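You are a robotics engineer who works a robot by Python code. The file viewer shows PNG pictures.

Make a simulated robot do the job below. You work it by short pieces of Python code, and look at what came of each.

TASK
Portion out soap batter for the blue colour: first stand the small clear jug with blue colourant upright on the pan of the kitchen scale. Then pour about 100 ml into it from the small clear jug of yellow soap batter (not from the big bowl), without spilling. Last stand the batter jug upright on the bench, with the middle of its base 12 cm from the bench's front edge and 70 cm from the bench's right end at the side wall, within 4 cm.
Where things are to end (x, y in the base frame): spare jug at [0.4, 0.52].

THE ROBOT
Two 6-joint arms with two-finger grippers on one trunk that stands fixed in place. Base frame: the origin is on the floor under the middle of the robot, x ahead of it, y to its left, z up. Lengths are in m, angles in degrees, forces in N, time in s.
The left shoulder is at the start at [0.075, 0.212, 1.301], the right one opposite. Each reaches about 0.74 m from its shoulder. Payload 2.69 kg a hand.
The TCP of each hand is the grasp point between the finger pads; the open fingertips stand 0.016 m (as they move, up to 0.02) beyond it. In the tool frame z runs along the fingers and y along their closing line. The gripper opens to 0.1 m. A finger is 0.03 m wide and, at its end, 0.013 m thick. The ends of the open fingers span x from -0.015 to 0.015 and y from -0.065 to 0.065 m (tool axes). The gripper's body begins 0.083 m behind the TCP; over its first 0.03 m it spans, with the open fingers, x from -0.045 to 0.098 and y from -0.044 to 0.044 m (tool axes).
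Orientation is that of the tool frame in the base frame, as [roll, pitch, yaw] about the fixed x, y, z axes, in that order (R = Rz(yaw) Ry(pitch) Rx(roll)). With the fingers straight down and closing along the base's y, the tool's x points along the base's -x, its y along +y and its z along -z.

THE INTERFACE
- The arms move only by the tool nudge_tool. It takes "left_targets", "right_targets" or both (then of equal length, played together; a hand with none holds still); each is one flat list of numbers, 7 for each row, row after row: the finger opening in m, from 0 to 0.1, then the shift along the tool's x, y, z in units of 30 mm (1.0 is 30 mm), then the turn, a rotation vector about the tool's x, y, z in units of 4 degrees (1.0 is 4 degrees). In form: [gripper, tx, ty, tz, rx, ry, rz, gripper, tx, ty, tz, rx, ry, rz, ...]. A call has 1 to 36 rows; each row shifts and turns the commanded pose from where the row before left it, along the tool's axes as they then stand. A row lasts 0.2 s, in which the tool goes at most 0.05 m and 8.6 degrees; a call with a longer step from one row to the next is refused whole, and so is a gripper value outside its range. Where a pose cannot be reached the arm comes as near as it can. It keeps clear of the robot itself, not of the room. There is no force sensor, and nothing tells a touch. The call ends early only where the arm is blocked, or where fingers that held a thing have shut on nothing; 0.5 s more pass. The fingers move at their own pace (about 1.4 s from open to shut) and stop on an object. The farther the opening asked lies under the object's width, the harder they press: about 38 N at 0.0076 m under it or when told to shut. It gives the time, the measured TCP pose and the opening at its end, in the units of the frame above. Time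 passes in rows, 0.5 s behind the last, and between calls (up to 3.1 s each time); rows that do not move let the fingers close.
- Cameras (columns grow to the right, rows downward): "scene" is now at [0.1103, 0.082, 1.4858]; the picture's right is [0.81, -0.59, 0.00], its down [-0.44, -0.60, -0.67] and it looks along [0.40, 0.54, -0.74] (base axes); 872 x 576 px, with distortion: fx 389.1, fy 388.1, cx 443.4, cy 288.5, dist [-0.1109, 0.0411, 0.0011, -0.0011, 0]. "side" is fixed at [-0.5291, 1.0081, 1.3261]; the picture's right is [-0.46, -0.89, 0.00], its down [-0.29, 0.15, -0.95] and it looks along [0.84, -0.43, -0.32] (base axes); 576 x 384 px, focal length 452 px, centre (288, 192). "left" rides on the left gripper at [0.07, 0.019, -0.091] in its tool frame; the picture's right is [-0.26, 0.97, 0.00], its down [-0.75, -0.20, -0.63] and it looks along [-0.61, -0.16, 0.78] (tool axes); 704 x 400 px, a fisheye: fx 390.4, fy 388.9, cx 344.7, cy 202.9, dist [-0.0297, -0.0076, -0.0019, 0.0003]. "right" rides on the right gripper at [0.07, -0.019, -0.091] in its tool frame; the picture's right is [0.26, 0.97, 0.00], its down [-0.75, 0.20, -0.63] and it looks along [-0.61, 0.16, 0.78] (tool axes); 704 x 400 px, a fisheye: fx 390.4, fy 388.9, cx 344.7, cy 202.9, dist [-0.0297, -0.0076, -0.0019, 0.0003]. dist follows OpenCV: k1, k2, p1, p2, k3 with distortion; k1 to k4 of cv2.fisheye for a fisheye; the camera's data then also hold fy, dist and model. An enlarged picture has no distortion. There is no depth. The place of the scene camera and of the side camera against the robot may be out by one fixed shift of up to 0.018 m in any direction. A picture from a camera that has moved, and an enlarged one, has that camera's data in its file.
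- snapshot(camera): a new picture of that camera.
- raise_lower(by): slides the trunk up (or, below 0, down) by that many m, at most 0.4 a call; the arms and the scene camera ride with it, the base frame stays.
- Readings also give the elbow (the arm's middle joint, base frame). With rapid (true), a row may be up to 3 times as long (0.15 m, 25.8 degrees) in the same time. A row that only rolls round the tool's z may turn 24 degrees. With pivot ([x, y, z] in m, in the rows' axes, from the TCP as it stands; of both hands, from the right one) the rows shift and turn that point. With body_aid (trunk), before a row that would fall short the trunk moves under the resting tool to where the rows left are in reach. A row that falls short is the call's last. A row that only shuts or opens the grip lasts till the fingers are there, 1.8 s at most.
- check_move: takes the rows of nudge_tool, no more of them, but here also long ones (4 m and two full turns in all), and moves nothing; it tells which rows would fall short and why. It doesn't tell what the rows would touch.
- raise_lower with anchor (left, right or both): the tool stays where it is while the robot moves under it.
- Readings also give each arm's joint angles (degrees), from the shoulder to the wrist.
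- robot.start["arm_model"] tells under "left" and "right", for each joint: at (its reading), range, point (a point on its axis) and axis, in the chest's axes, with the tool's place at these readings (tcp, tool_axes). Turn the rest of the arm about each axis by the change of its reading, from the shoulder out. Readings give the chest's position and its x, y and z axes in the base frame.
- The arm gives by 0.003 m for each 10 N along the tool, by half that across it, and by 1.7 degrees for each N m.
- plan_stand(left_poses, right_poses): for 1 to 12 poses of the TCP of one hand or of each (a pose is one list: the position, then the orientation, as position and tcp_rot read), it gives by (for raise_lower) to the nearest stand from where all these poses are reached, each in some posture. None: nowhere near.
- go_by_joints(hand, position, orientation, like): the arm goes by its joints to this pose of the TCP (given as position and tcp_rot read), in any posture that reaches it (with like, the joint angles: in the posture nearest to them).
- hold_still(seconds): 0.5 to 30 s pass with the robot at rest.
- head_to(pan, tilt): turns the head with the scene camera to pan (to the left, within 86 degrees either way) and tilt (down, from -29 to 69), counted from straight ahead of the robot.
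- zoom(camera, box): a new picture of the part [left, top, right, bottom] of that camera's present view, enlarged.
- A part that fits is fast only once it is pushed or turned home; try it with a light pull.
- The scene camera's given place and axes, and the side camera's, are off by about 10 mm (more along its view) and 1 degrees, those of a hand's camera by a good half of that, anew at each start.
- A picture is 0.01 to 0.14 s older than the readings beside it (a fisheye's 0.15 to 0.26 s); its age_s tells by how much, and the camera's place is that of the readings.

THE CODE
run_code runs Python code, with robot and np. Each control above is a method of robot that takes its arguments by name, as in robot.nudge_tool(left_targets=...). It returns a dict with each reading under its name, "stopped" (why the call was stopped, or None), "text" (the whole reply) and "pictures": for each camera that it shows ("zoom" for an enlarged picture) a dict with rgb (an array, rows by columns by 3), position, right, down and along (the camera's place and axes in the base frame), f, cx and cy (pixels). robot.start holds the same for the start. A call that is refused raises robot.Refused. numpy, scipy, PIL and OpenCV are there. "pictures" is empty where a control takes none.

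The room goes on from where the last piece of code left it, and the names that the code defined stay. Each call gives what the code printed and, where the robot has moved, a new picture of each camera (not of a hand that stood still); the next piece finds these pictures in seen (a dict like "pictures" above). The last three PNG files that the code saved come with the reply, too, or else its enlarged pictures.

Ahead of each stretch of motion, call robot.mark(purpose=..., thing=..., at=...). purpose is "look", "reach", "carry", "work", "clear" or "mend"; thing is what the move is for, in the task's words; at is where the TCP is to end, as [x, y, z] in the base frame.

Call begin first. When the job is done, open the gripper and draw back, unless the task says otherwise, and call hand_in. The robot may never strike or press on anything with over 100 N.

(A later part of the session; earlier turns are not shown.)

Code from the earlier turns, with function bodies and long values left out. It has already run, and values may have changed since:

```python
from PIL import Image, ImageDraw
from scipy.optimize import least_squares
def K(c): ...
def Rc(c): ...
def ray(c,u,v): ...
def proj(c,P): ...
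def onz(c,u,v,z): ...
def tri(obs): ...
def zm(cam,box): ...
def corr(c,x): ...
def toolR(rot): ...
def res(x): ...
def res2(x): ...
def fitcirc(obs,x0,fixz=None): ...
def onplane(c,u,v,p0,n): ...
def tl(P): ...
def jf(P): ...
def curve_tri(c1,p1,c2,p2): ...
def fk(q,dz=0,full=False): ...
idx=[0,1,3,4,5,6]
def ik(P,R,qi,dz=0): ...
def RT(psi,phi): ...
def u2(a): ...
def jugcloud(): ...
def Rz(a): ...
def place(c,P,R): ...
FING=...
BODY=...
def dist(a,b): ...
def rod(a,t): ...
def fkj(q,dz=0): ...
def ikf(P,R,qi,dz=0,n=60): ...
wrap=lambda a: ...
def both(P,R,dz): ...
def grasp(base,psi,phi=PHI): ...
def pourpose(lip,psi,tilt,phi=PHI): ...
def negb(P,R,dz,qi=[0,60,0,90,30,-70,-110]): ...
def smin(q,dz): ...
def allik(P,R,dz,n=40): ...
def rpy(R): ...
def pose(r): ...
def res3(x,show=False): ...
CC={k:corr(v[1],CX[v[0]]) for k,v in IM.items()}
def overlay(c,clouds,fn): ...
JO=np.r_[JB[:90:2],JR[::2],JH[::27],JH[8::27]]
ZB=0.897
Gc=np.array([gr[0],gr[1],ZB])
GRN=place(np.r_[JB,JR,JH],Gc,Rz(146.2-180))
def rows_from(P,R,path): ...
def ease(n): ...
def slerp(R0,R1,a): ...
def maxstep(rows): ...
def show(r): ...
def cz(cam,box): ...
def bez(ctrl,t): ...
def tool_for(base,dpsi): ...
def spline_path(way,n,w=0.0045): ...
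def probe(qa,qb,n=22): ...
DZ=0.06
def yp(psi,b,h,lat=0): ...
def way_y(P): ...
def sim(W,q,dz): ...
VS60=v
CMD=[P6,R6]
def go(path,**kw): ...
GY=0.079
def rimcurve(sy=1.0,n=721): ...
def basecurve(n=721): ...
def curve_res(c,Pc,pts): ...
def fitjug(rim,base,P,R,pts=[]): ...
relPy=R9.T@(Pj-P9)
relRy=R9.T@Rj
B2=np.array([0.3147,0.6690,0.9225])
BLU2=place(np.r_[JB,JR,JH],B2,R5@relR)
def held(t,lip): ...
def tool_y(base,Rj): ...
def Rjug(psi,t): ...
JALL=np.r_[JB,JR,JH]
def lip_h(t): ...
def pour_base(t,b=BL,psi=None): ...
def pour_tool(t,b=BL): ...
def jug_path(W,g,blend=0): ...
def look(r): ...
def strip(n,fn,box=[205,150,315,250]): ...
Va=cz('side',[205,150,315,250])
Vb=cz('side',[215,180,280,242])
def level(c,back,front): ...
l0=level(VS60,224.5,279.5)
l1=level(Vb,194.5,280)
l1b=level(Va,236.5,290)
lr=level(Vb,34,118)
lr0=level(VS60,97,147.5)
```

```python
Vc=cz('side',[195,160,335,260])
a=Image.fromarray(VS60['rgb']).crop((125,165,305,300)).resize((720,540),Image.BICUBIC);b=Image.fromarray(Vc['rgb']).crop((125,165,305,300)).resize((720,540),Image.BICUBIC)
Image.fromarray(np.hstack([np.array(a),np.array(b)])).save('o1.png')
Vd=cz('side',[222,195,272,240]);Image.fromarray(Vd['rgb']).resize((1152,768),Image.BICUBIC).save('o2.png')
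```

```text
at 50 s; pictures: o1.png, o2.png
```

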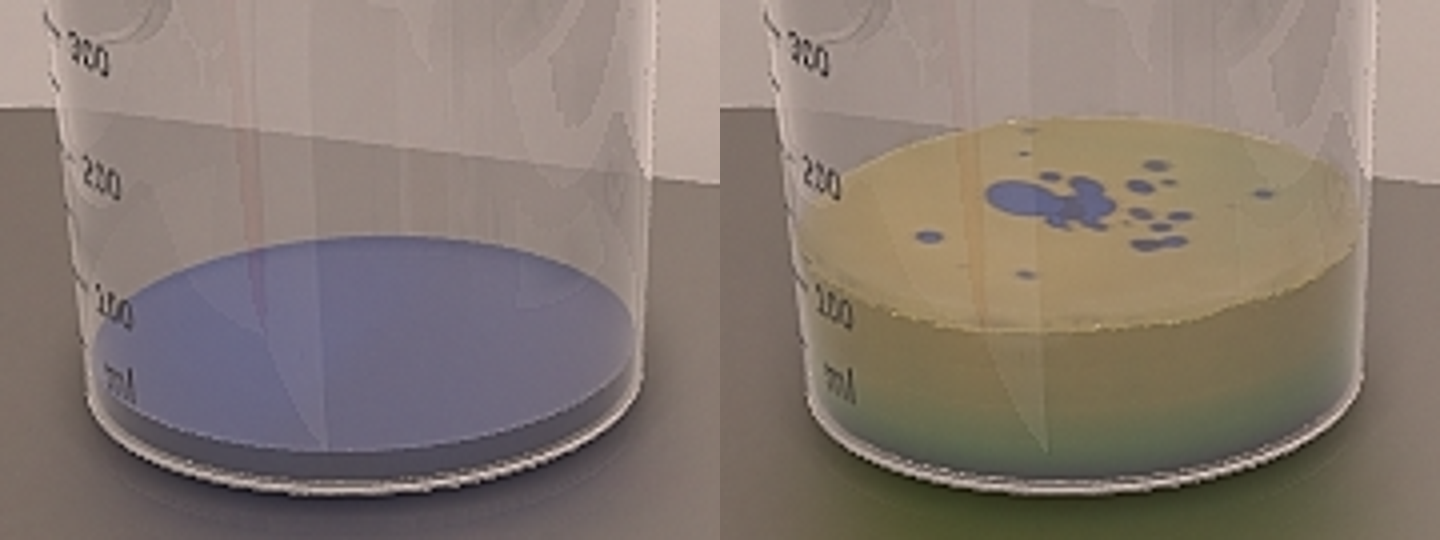

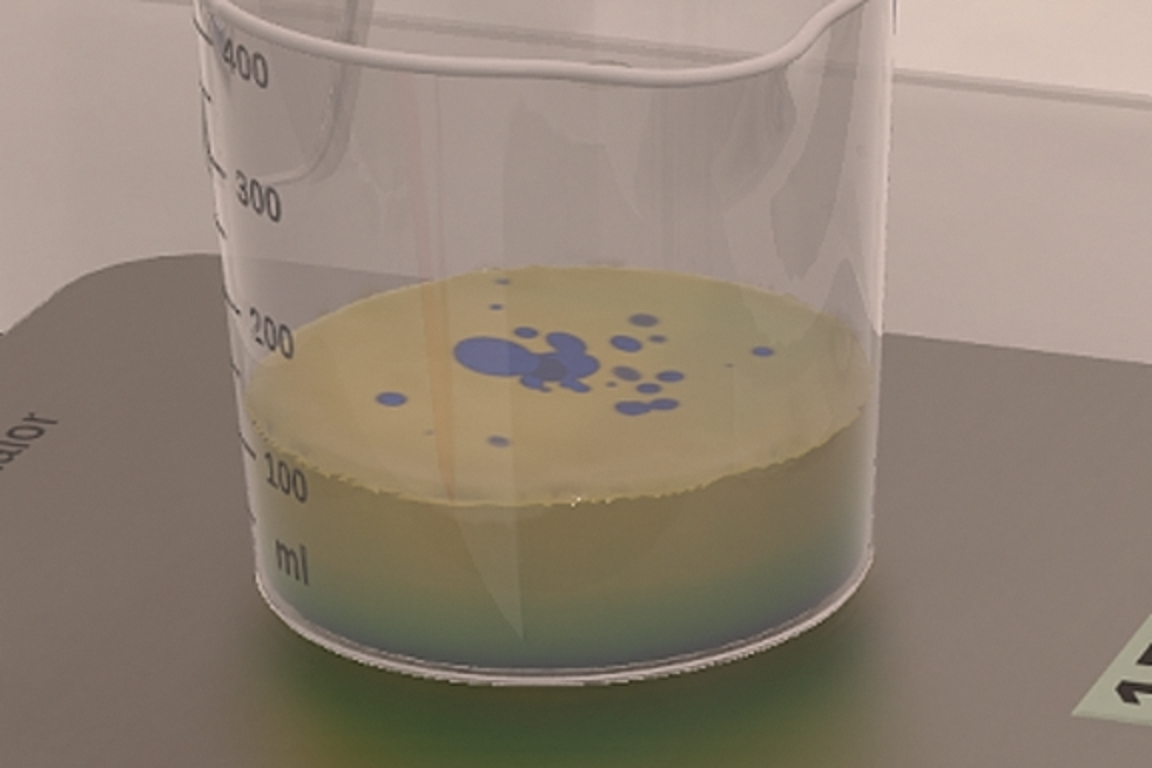

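```python
r15=go([(GY,*pour_tool(t)) for t in (69.1,69.8)])
strip(1,'o1.png')
robot.hold_still(seconds=1.5)
strip(1,'o2.png')
```

```text
None 50.4 [0.3162, 0.5916, 1.0709] [179.9, -2.5, 89.4] 0.0826 [-5.3, 78.1, 0.0, 90.5, 75.6, -84.8, -91.4] [0.0005, 0.0009, 1.36]
  err mm [-0.1 -1.   0.9] deg [0.29 0.04 0.24]
None None
at 53 s; pictures: scene, side, o1.png, o2.png
```

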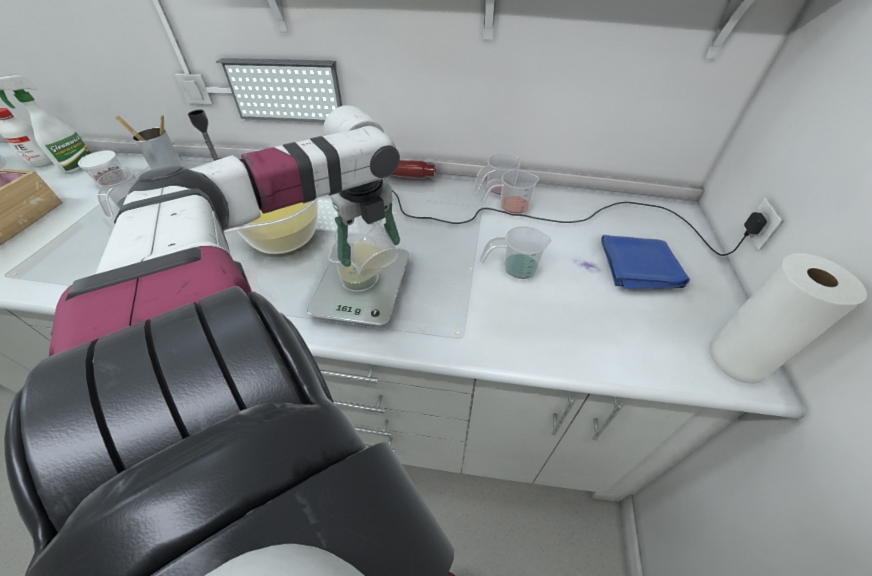

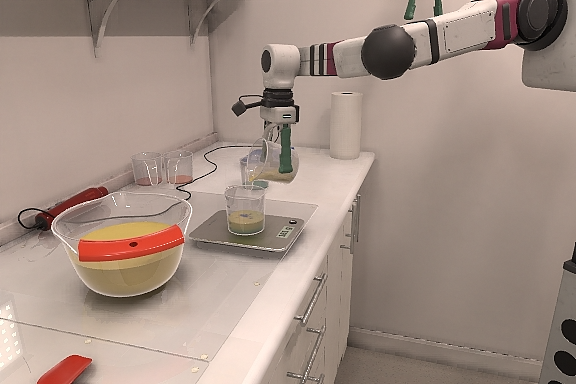

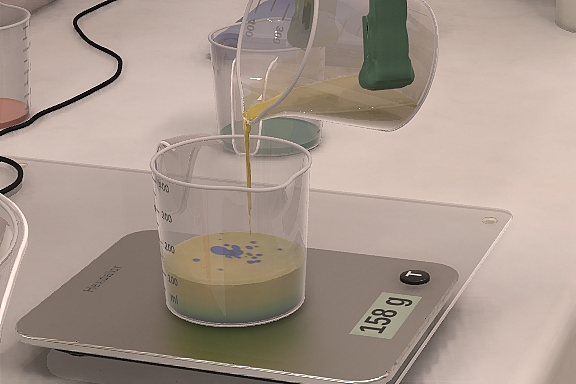

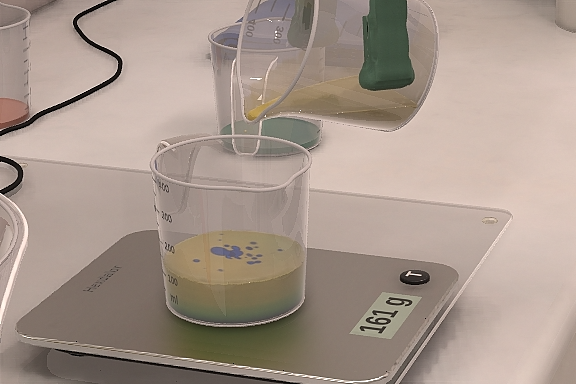

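```python
for z in(0.897,0.88,0.865):
    fr=[onz(CC['sc'],u,v,z)[:2] for u,v in [(340,342),(480,362),(600,377),(720,391)]]+[onz(CC['r'],u,v,z)[:2] for u,v in [(350,94),(450,43),(550,2)]]+[onz(CC['B'],u,v,z)[:2] for u,v in [(510,155),(392,383)]]+[onz(CC['l'],u,v,z)[:2] for u,v in[(300,262),(400,124),(480,15)]]
    print(z,'front x+y',np.array([p.sum() for p in fr]).round(3))
sd=[onz(CC['M'],u,v,ZB)[:2] for u,v in [(80,100),(160,198),(345,400),(428,503)]]+[onz(CC['sc'],u,v,ZB)[:2] for u,v in[(828,393),(712,187)]];print('side x-y',np.array([p[0]-p[1] for p in sd]).round(3))
PSE=52;Tc=np.array([0.40,0.52,0.902])
way=[[*pour_base(t)[0],90,t] for t in(69.8,60,50,40)]+[[*(pour_base(28)[0]+[0.004,-0.010,-0.003]),87,27],[0.352,0.535,0.995,73,9],[0.392,0.522,0.965,56,1],[*(Tc+[0,0,0.035]),PSE,0],[*(Tc+[0,0,0.007]),PSE,0]]
W=spline_path(way,28,w=0.003);path=jug_path(W,GY)
# scale as a point cloud
e1,e2=u2(45),u2(135);SCL=np.array([np.array([0.3105,0.6627,z])+a*e1+b*e2 for a in np.linspace(-.112,.112,57) for b in np.linspace(-.087,.087,45) for z in(0.915,0.925)])
q=np.array(r15['left_joint angles'])
for c,(g_,p,R) in zip(W,path):
    q,e=ikf(p,R,q,DZ);j=place(JALL,p+R@relPy,R@relRy);f=place(np.r_[FING,BODY],p,R)
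    print(c.round(3),q[idx].round(0),'blue %.3f green %.3f scale %.3f'%(dist(np.r_[j,f],BLU2),dist(np.r_[j,f],GRN),dist(np.r_[j,f],SCL)))
print(maxstep(rows_from(*CMD,path)));print(robot.check_move(left_targets=rows_from(*CMD,path))['text'])
```

```text
0.897 front x+y [0.712 0.711 0.713 0.714 0.725 0.719 0.72  0.718 0.718 0.723 0.716 0.713]
0.88 front x+y [0.728 0.727 0.728 0.729 0.734 0.728 0.729 0.728 0.728 0.733 0.726 0.722]
0.865 front x+y [0.741 0.74  0.741 0.743 0.742 0.736 0.737 0.736 0.736 0.741 0.734 0.731]
side x-y [0.872 0.875 0.859 0.864 0.863 0.87 ]
[ 0.315  0.556  1.045 90.    69.411] [ -6.  78.  91.  75. -85. -92.] blue 0.018 green 0.205 scale 0.083
[ 0.315  0.555  1.043 90.    68.278] [ -6.  78.  92.  74. -84. -90.] blue 0.018 green 0.205 scale 0.082
[ 0.315  0.555  1.04  90.    66.449] [ -7.  77.  94.  71. -84. -88.] blue 0.017 green 0.204 scale 0.080
[ 0.315  0.554  1.037 90.    63.968] [ -8.  76.  97.  68. -85. -86.] blue 0.017 green 0.202 scale 0.077
[ 0.315  0.554  1.033 90.    60.876] [ -8.  75.  99.  63. -86. -83.] blue 0.016 green 0.201 scale 0.074
[ 0.315  0.554  1.028 90.    57.21 ] [ -9.  72. 102.  57. -88. -81.] blue 0.015 green 0.199 scale 0.070
[ 0.315  0.554  1.023 90.    53.009] [ -8.  69. 104.  49. -91. -80.] blue 0.014 green 0.198 scale 0.067
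[ 0.315  0.555  1.019 90.    48.332] [ -8.  64. 106.  40. -95. -79.] blue 0.014 green 0.197 scale 0.064
[ 0.315  0.557  1.014 90.    43.219] [ -7.  59. 107.  30. -98. -81.] blue 0.013 green 0.196 scale 0.062
[ 0.315  0.558  1.012 89.864 37.726] [  -6.   53.  108.   19. -101.  -84.] blue 0.015 green 0.195 scale 0.063
[ 0.316  0.557  1.01  88.598 31.769] [  -5.   46.  108.    6. -102.  -88.] blue 0.018 green 0.193 scale 0.065
[ 0.319  0.556  1.009 86.737 26.317] [  -5.   41.  107.   -5. -100.  -92.] blue 0.022 green 0.189 scale 0.067
[ 0.324  0.552  1.007 84.246 21.385] [ -5.  35. 106. -15. -97. -96.] blue 0.027 green 0.183 scale 0.068
[ 0.332  0.547  1.004 80.973 16.735] [ -5.  30. 104. -25. -91. -99.] blue 0.034 green 0.175 scale 0.067
[ 0.341  0.541  1.    77.275 12.651] [  -6.   26.  102.  -32.  -85. -100.] blue 0.043 green 0.166 scale 0.066
[ 0.351  0.536  0.996 73.522  9.388] [  -6.   23.  100.  -38.  -79. -101.] blue 0.051 green 0.158 scale 0.065
[ 0.36   0.532  0.991 69.617  6.841] [  -7.   22.   98.  -42.  -73. -100.] blue 0.058 green 0.151 scale 0.062
[ 0.37   0.528  0.985 65.319  4.625] [ -8.  21.  96. -45. -66. -99.] blue 0.064 green 0.143 scale 0.060
[ 0.38   0.525  0.978 61.219  2.845] [ -9.  20.  94. -49. -60. -97.] blue 0.063 green 0.137 scale 0.056
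[ 0.388  0.523  0.971 57.788  1.568] [-10.  20.  91. -52. -54. -94.] blue 0.063 green 0.132 scale 0.053
[ 0.394  0.522  0.962 55.251  0.792] [-10.  20.  88. -55. -50. -91.] blue 0.064 green 0.127 scale 0.049
[ 0.398  0.521  0.95  53.066  0.245] [-10.  21.  84. -58. -46. -87.] blue 0.065 green 0.121 scale 0.044
[ 0.4    0.52   0.939 52.02   0.005] [-10.  20.  80. -62. -43. -83.] blue 0.067 green 0.118 scale 0.041
[ 0.4    0.52   0.929 52.     0.   ] [-10.  20.  77. -64. -42. -79.] blue 0.069 green 0.116 scale 0.032
[ 0.4    0.52   0.921 52.     0.   ] [ -9.  20.  75. -67. -41. -76.] blue 0.069 green 0.116 scale 0.025
[ 0.4    0.52   0.914 52.     0.   ] [ -9.  20.  73. -69. -40. -74.] blue 0.069 green 0.116 scale 0.020
[ 0.4   0.52  0.91 52.    0.  ] [ -9.  20.  72. -70. -40. -72.] blue 0.069 green 0.115 scale 0.017
[ 0.4    0.52   0.909 52.     0.   ] [ -8.  20.  71. -70. -40. -72.] blue 0.070 green 0.115 scale 0.016
(28, np.float64(0.0133), np.float64(6.09))
every row is in reach
at 53 s; pictures: scene, side
```

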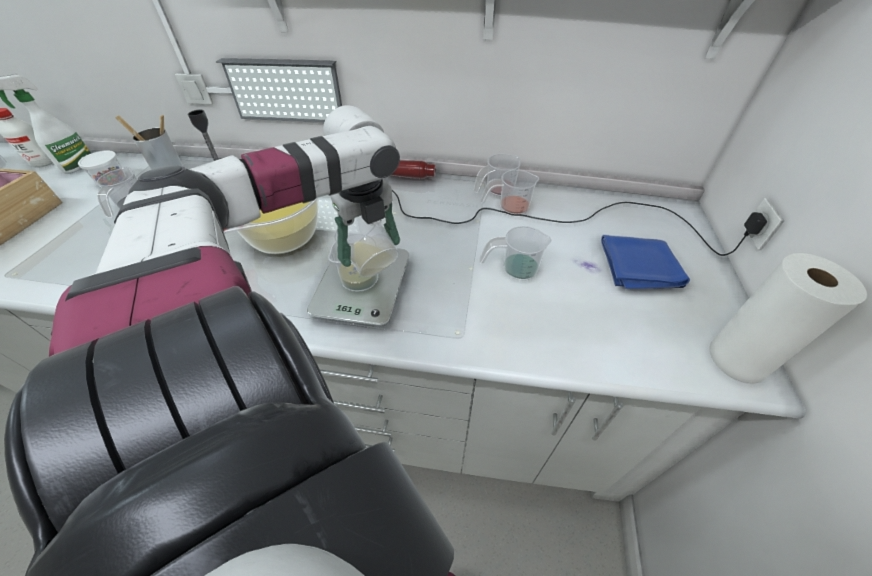

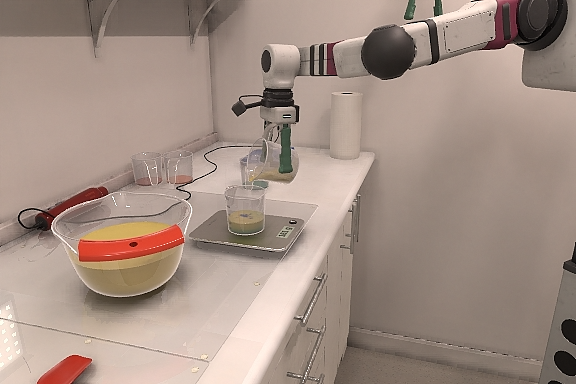

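```python
Tc=np.array([0.398,0.517,0.902])
way=way[:6]+[[0.390,0.520,0.965,56,1],[*(Tc+[0,0,0.035]),PSE,0],[*(Tc+[0,0,0.007]),PSE,0]]
path=jug_path(spline_path(way,28,w=0.003),GY)
robot.mark(purpose='carry',thing='small clear jug of yellow soap batter',at=tool_y(Tc,Rjug(PSE,0))[0].round(4).tolist())
r16=go(path)
p,R=pose(r16);Pj=p+R@relPy;Rj=R@relRy;print(Pj,Rj[:,2])
VT0=cz('left',[120,0,600,400]);overlay(VT0,[(place(JO,Pj,Rj)[::2],'red')],'o1.png')
VT1=cz('side',[215,150,345,255]);overlay(VT1,[(place(JO,Pj,Rj)[::4],'red')],'o2.png')
```

```text
None 58.8 [0.3934, 0.5081, 0.9527] [-176.4, -72.0, 48.3] 0.0826 [-8.6, 19.5, 0.0, 71.7, -70.3, -40.4, -72.7] [0.0006, 0.0007, 1.36]
  err mm [0.6 0.3 0.8] deg [0.25 0.27 0.15]
[0.3983 0.5175 0.9099] [ 0.0048 -0.0043  1.    ]
at 59 s; pictures: scene, left, side, o1.png, o2.png
```

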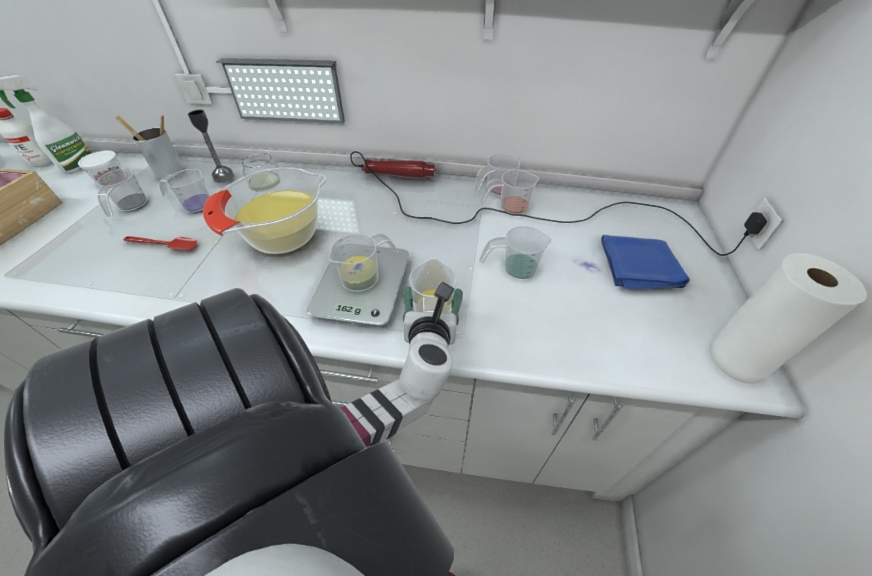

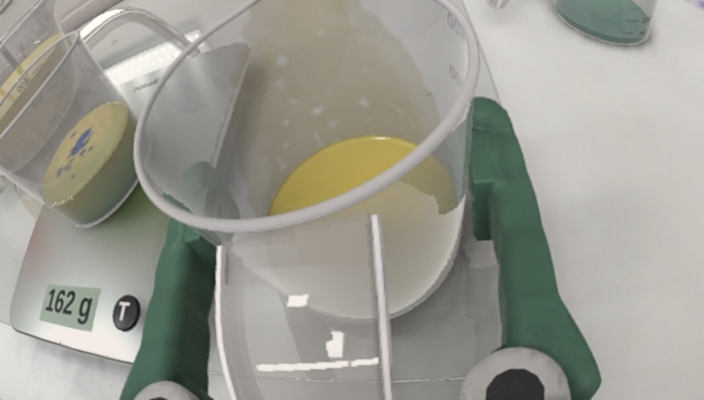

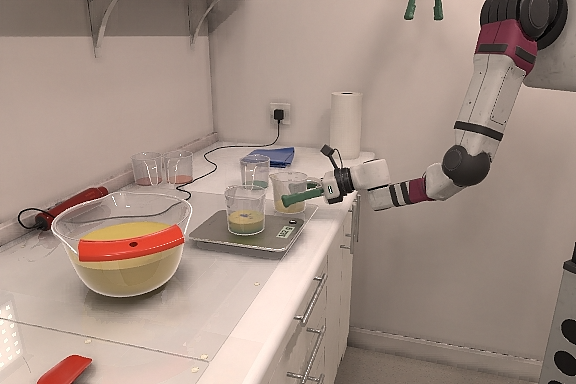

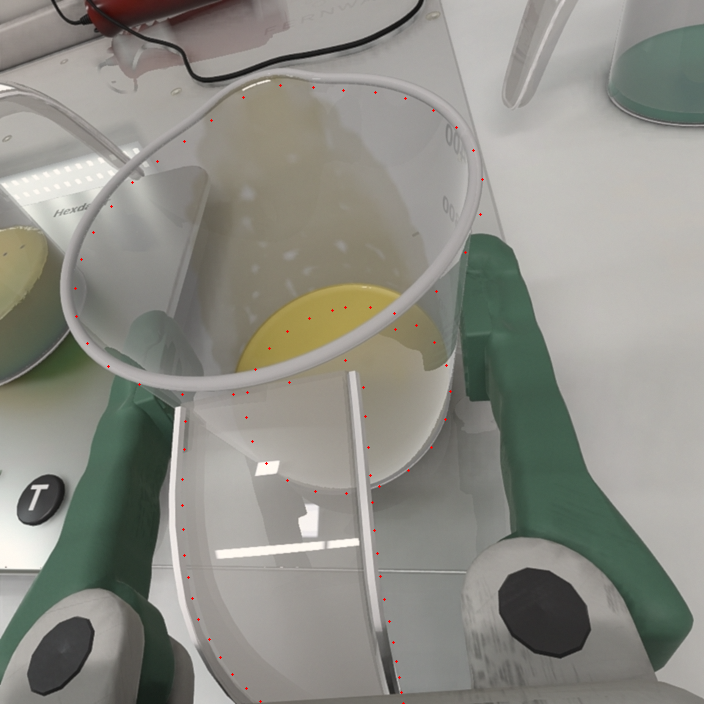

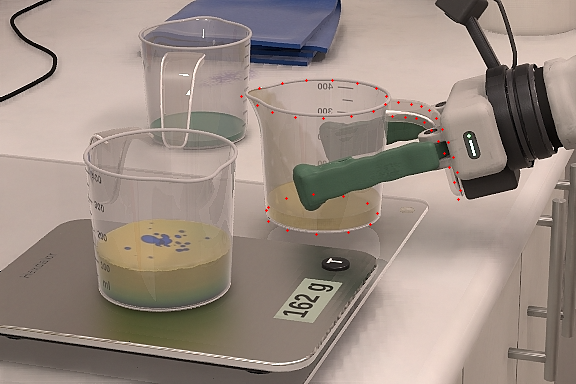

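```python
P_,R_=CMD
r17=go([(GY,P_+np.array([0,0,-0.0073*a]),R_) for a in(0.45,0.8,1.0)])
p,R=pose(r17);print(p+R@relPy)
v=cz('side',[255,165,330,225])
Pd,Rd=CMD;Y2=place(JALL,np.r_[(p+R@relPy)[:2],0.9025],Rz(PSE));pse=np.degrees(np.arctan2(Rd[1,2],Rd[0,2]))
ctrl=[Pd,Pd-u2(pse)*0.05+[0,0,0.012],Pd-u2(pse)*0.085+[0,0,0.05],Pd-u2(pse)*0.10+[0,0,0.15]]
pathc=[(0.1,bez(ctrl,a),Rd) for a in ease(11)];q=np.array(r17['left_joint angles'])
for _,p,R in pathc:
    q,e=ikf(p,R,q,DZ);f=place(np.r_[FING,BODY],p,R);print(p.round(3),q[idx].round(0),'yel %.3f scale %.3f blue %.3f'%(dist(f,Y2),dist(f,SCL),dist(f,BLU2)))
print(robot.check_move(left_targets=rows_from(*CMD,pathc))['text'])
```

```text
None 60.3 [0.392, 0.5079, 0.9464] [-176.6, -72.1, 48.6] 0.0826 [-8.2, 19.6, 0.0, 69.2, -72.5, -39.7, -69.7] [0.0004, 0.0004, 1.36]
  err mm [-0.8  0.1  1.8] deg [0.28 0.16 0.26]
[0.397  0.5173 0.9036]
[0.391 0.505 0.945] [ -9.  19.  70. -73. -40. -70.] yel 0.005 scale 0.015 blue 0.074
[0.385 0.498 0.948] [-10.  18.  73. -72. -40. -72.] yel 0.007 scale 0.017 blue 0.079
[0.377 0.487 0.954] [-12.  16.  77. -72. -41. -74.] yel 0.010 scale 0.021 blue 0.087
[0.368 0.476 0.963] [-15.  15.  82. -71. -43. -78.] yel 0.016 scale 0.028 blue 0.097
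[0.358 0.464 0.978] [-17.  12.  89. -69. -44. -84.] yel 0.023 scale 0.040 blue 0.106
[0.35  0.453 0.997] [-19.  10.  96. -66. -45. -90.] yel 0.035 scale 0.058 blue 0.115
[0.343 0.444 1.02 ] [-21.   8. 103. -63. -47. -98.] yel 0.045 scale 0.082 blue 0.127
[0.337 0.437 1.046] [ -22.    6.  111.  -60.  -50. -106.] yel 0.063 scale 0.109 blue 0.140
[0.334 0.433 1.07 ] [ -22.    5.  117.  -56.  -53. -114.] yel 0.085 scale 0.133 blue 0.151
[0.332 0.43  1.088] [ -21.    4.  122.  -54.  -56. -119.] yel 0.101 scale 0.151 blue 0.160
[0.331 0.429 1.095] [ -21.    4.  124.  -53.  -57. -121.] yel 0.107 scale 0.158 blue 0.164
every row is in reach
at 60 s; pictures: scene, left, side, 124_zoom.png
```

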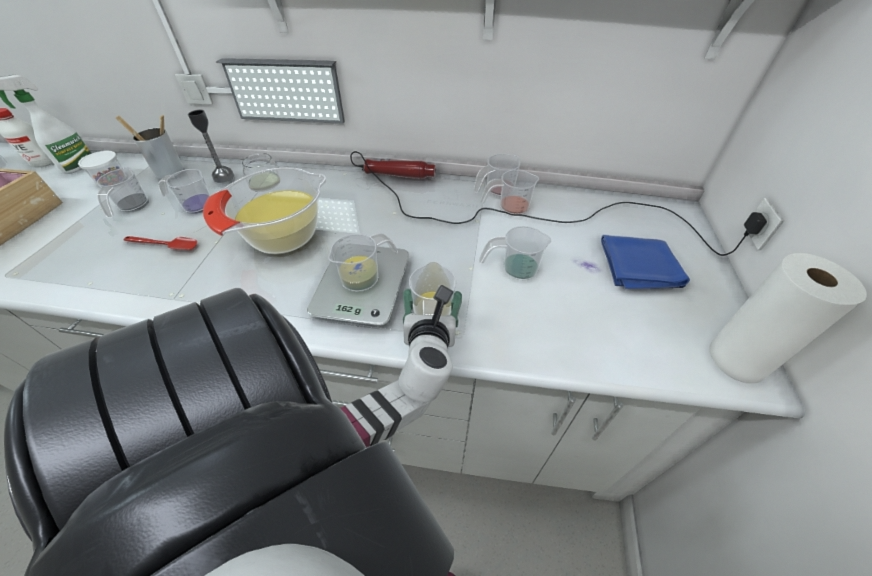

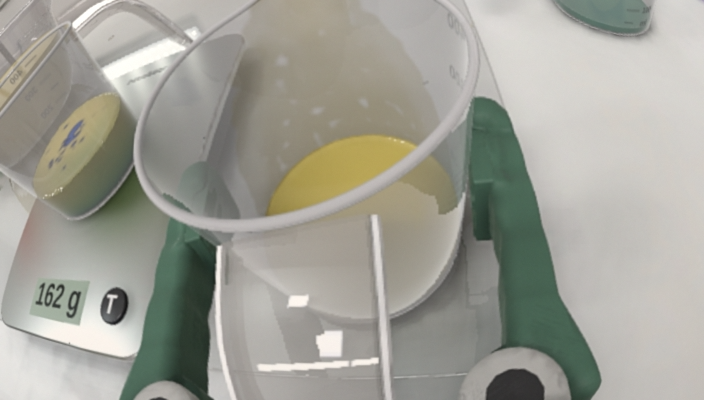

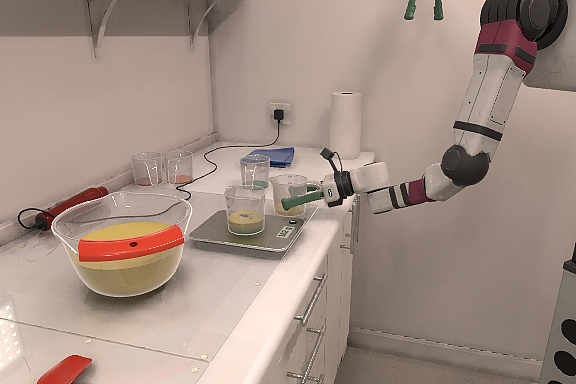

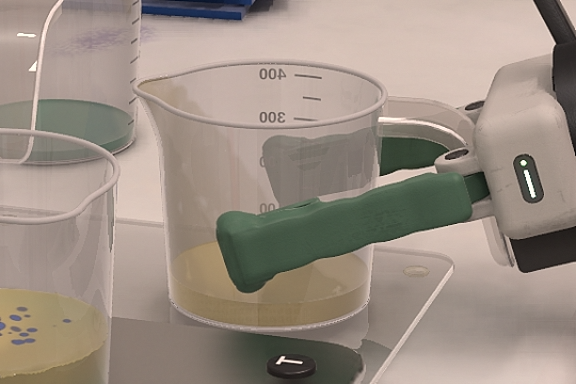

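```python
robot.mark(purpose='clear',thing='small clear jug of yellow soap batter',at=pathc[-1][1].round(4).tolist())
r18=go([(0.1,Pd,Rd)]+pathc)
F1=cz('scene',[295,215,485,340]);F2=cz('side',[185,150,345,265]);F3=cz('right',[585,0,704,120])
```

```text
None 63.8 [0.3314, 0.4287, 1.0927] [-176.4, -72.0, 48.6] 0.0997 [-20.9, 3.9, 0.0, 123.3, -53.2, -57.1, -120.9] [0.0004, 0.0005, 1.36]
  err mm [ 0.4 -0.5 -1.9] deg [0.24 0.27 0.45]
at 64 s; pictures: scene, left, side, 128_zoom.png, 129_zoom.png, 130_zoom.png
```

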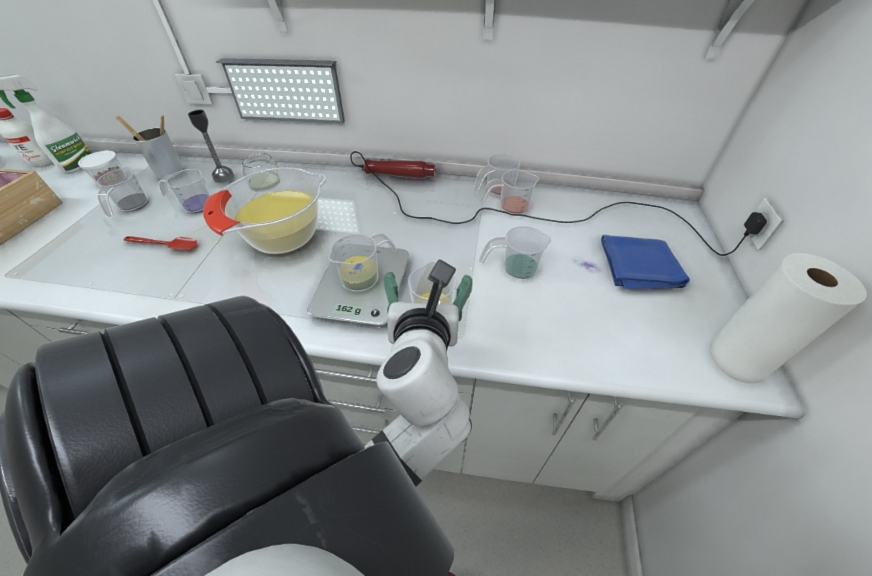

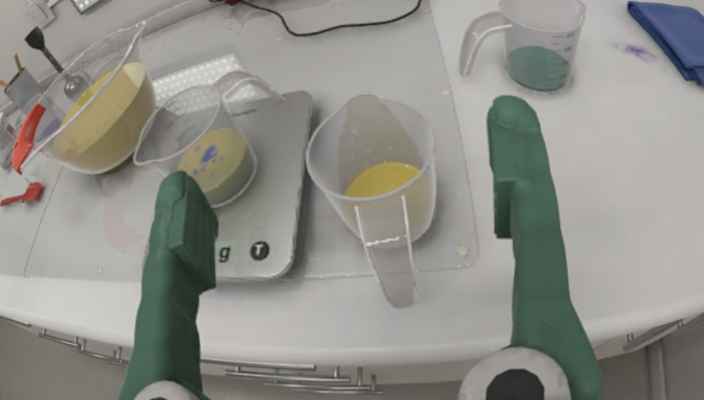

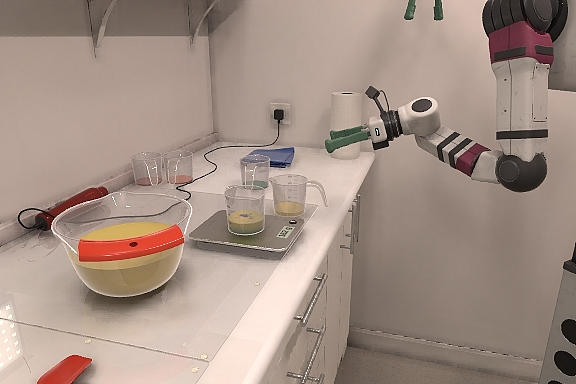

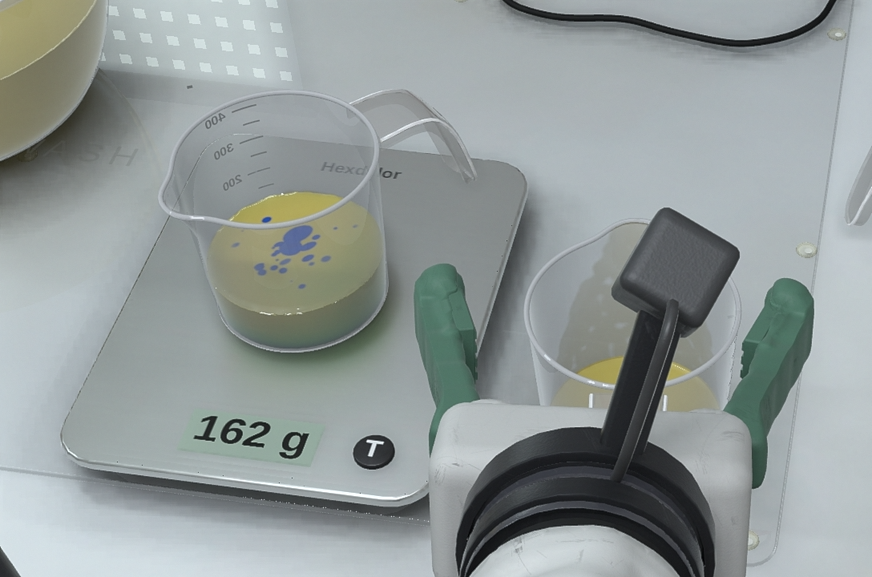

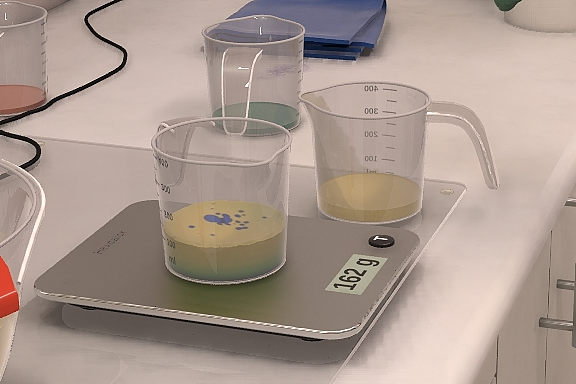

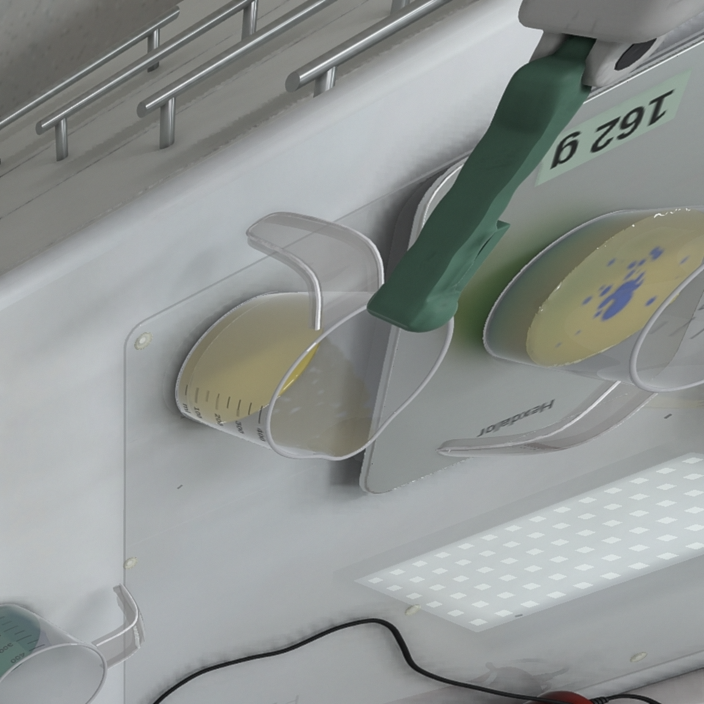

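```python
x,f=fitcirc([(F2,[(429,99),(400,114),(360,117),(330,112),(360,83),(400,85)]),(F3,[(268,425),(285,372),(330,328),(295,455),(440,365)]),(F1,[(526,310),(545,357),(600,385),(545,266),(740,310)])],[0.398,0.517,0.986,0.044])
print(x,f,'from front',(x[0]+x[1]-0.735)/2**.5,'from right end',(0.867-(x[0]-x[1]))/2**.5)
v=cz('left',[100,0,600,330]);overlay(v,[(place(JO,Gc,Rz(146.2-180))[::3],'lime')],'o1.png')
```

```text
[0.3971 0.5173 0.9872 0.0449] [-0.9 -1.5 -0.7 -1.4 -1.7 -1.3 -0.   2.8 -0.2 -0.1  1.9 -0.8  0.4  0.   0.3 -0.5] from front 0.12683597951668268 from right end 0.6980095641950205
at 64 s; pictures: o1.png
```

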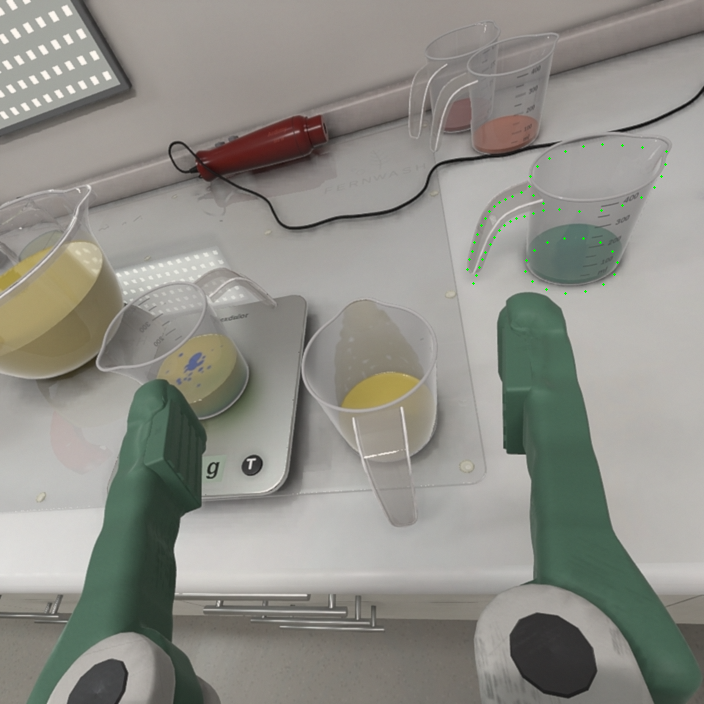

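Request:
hand_in()

```text
Handed in.
```

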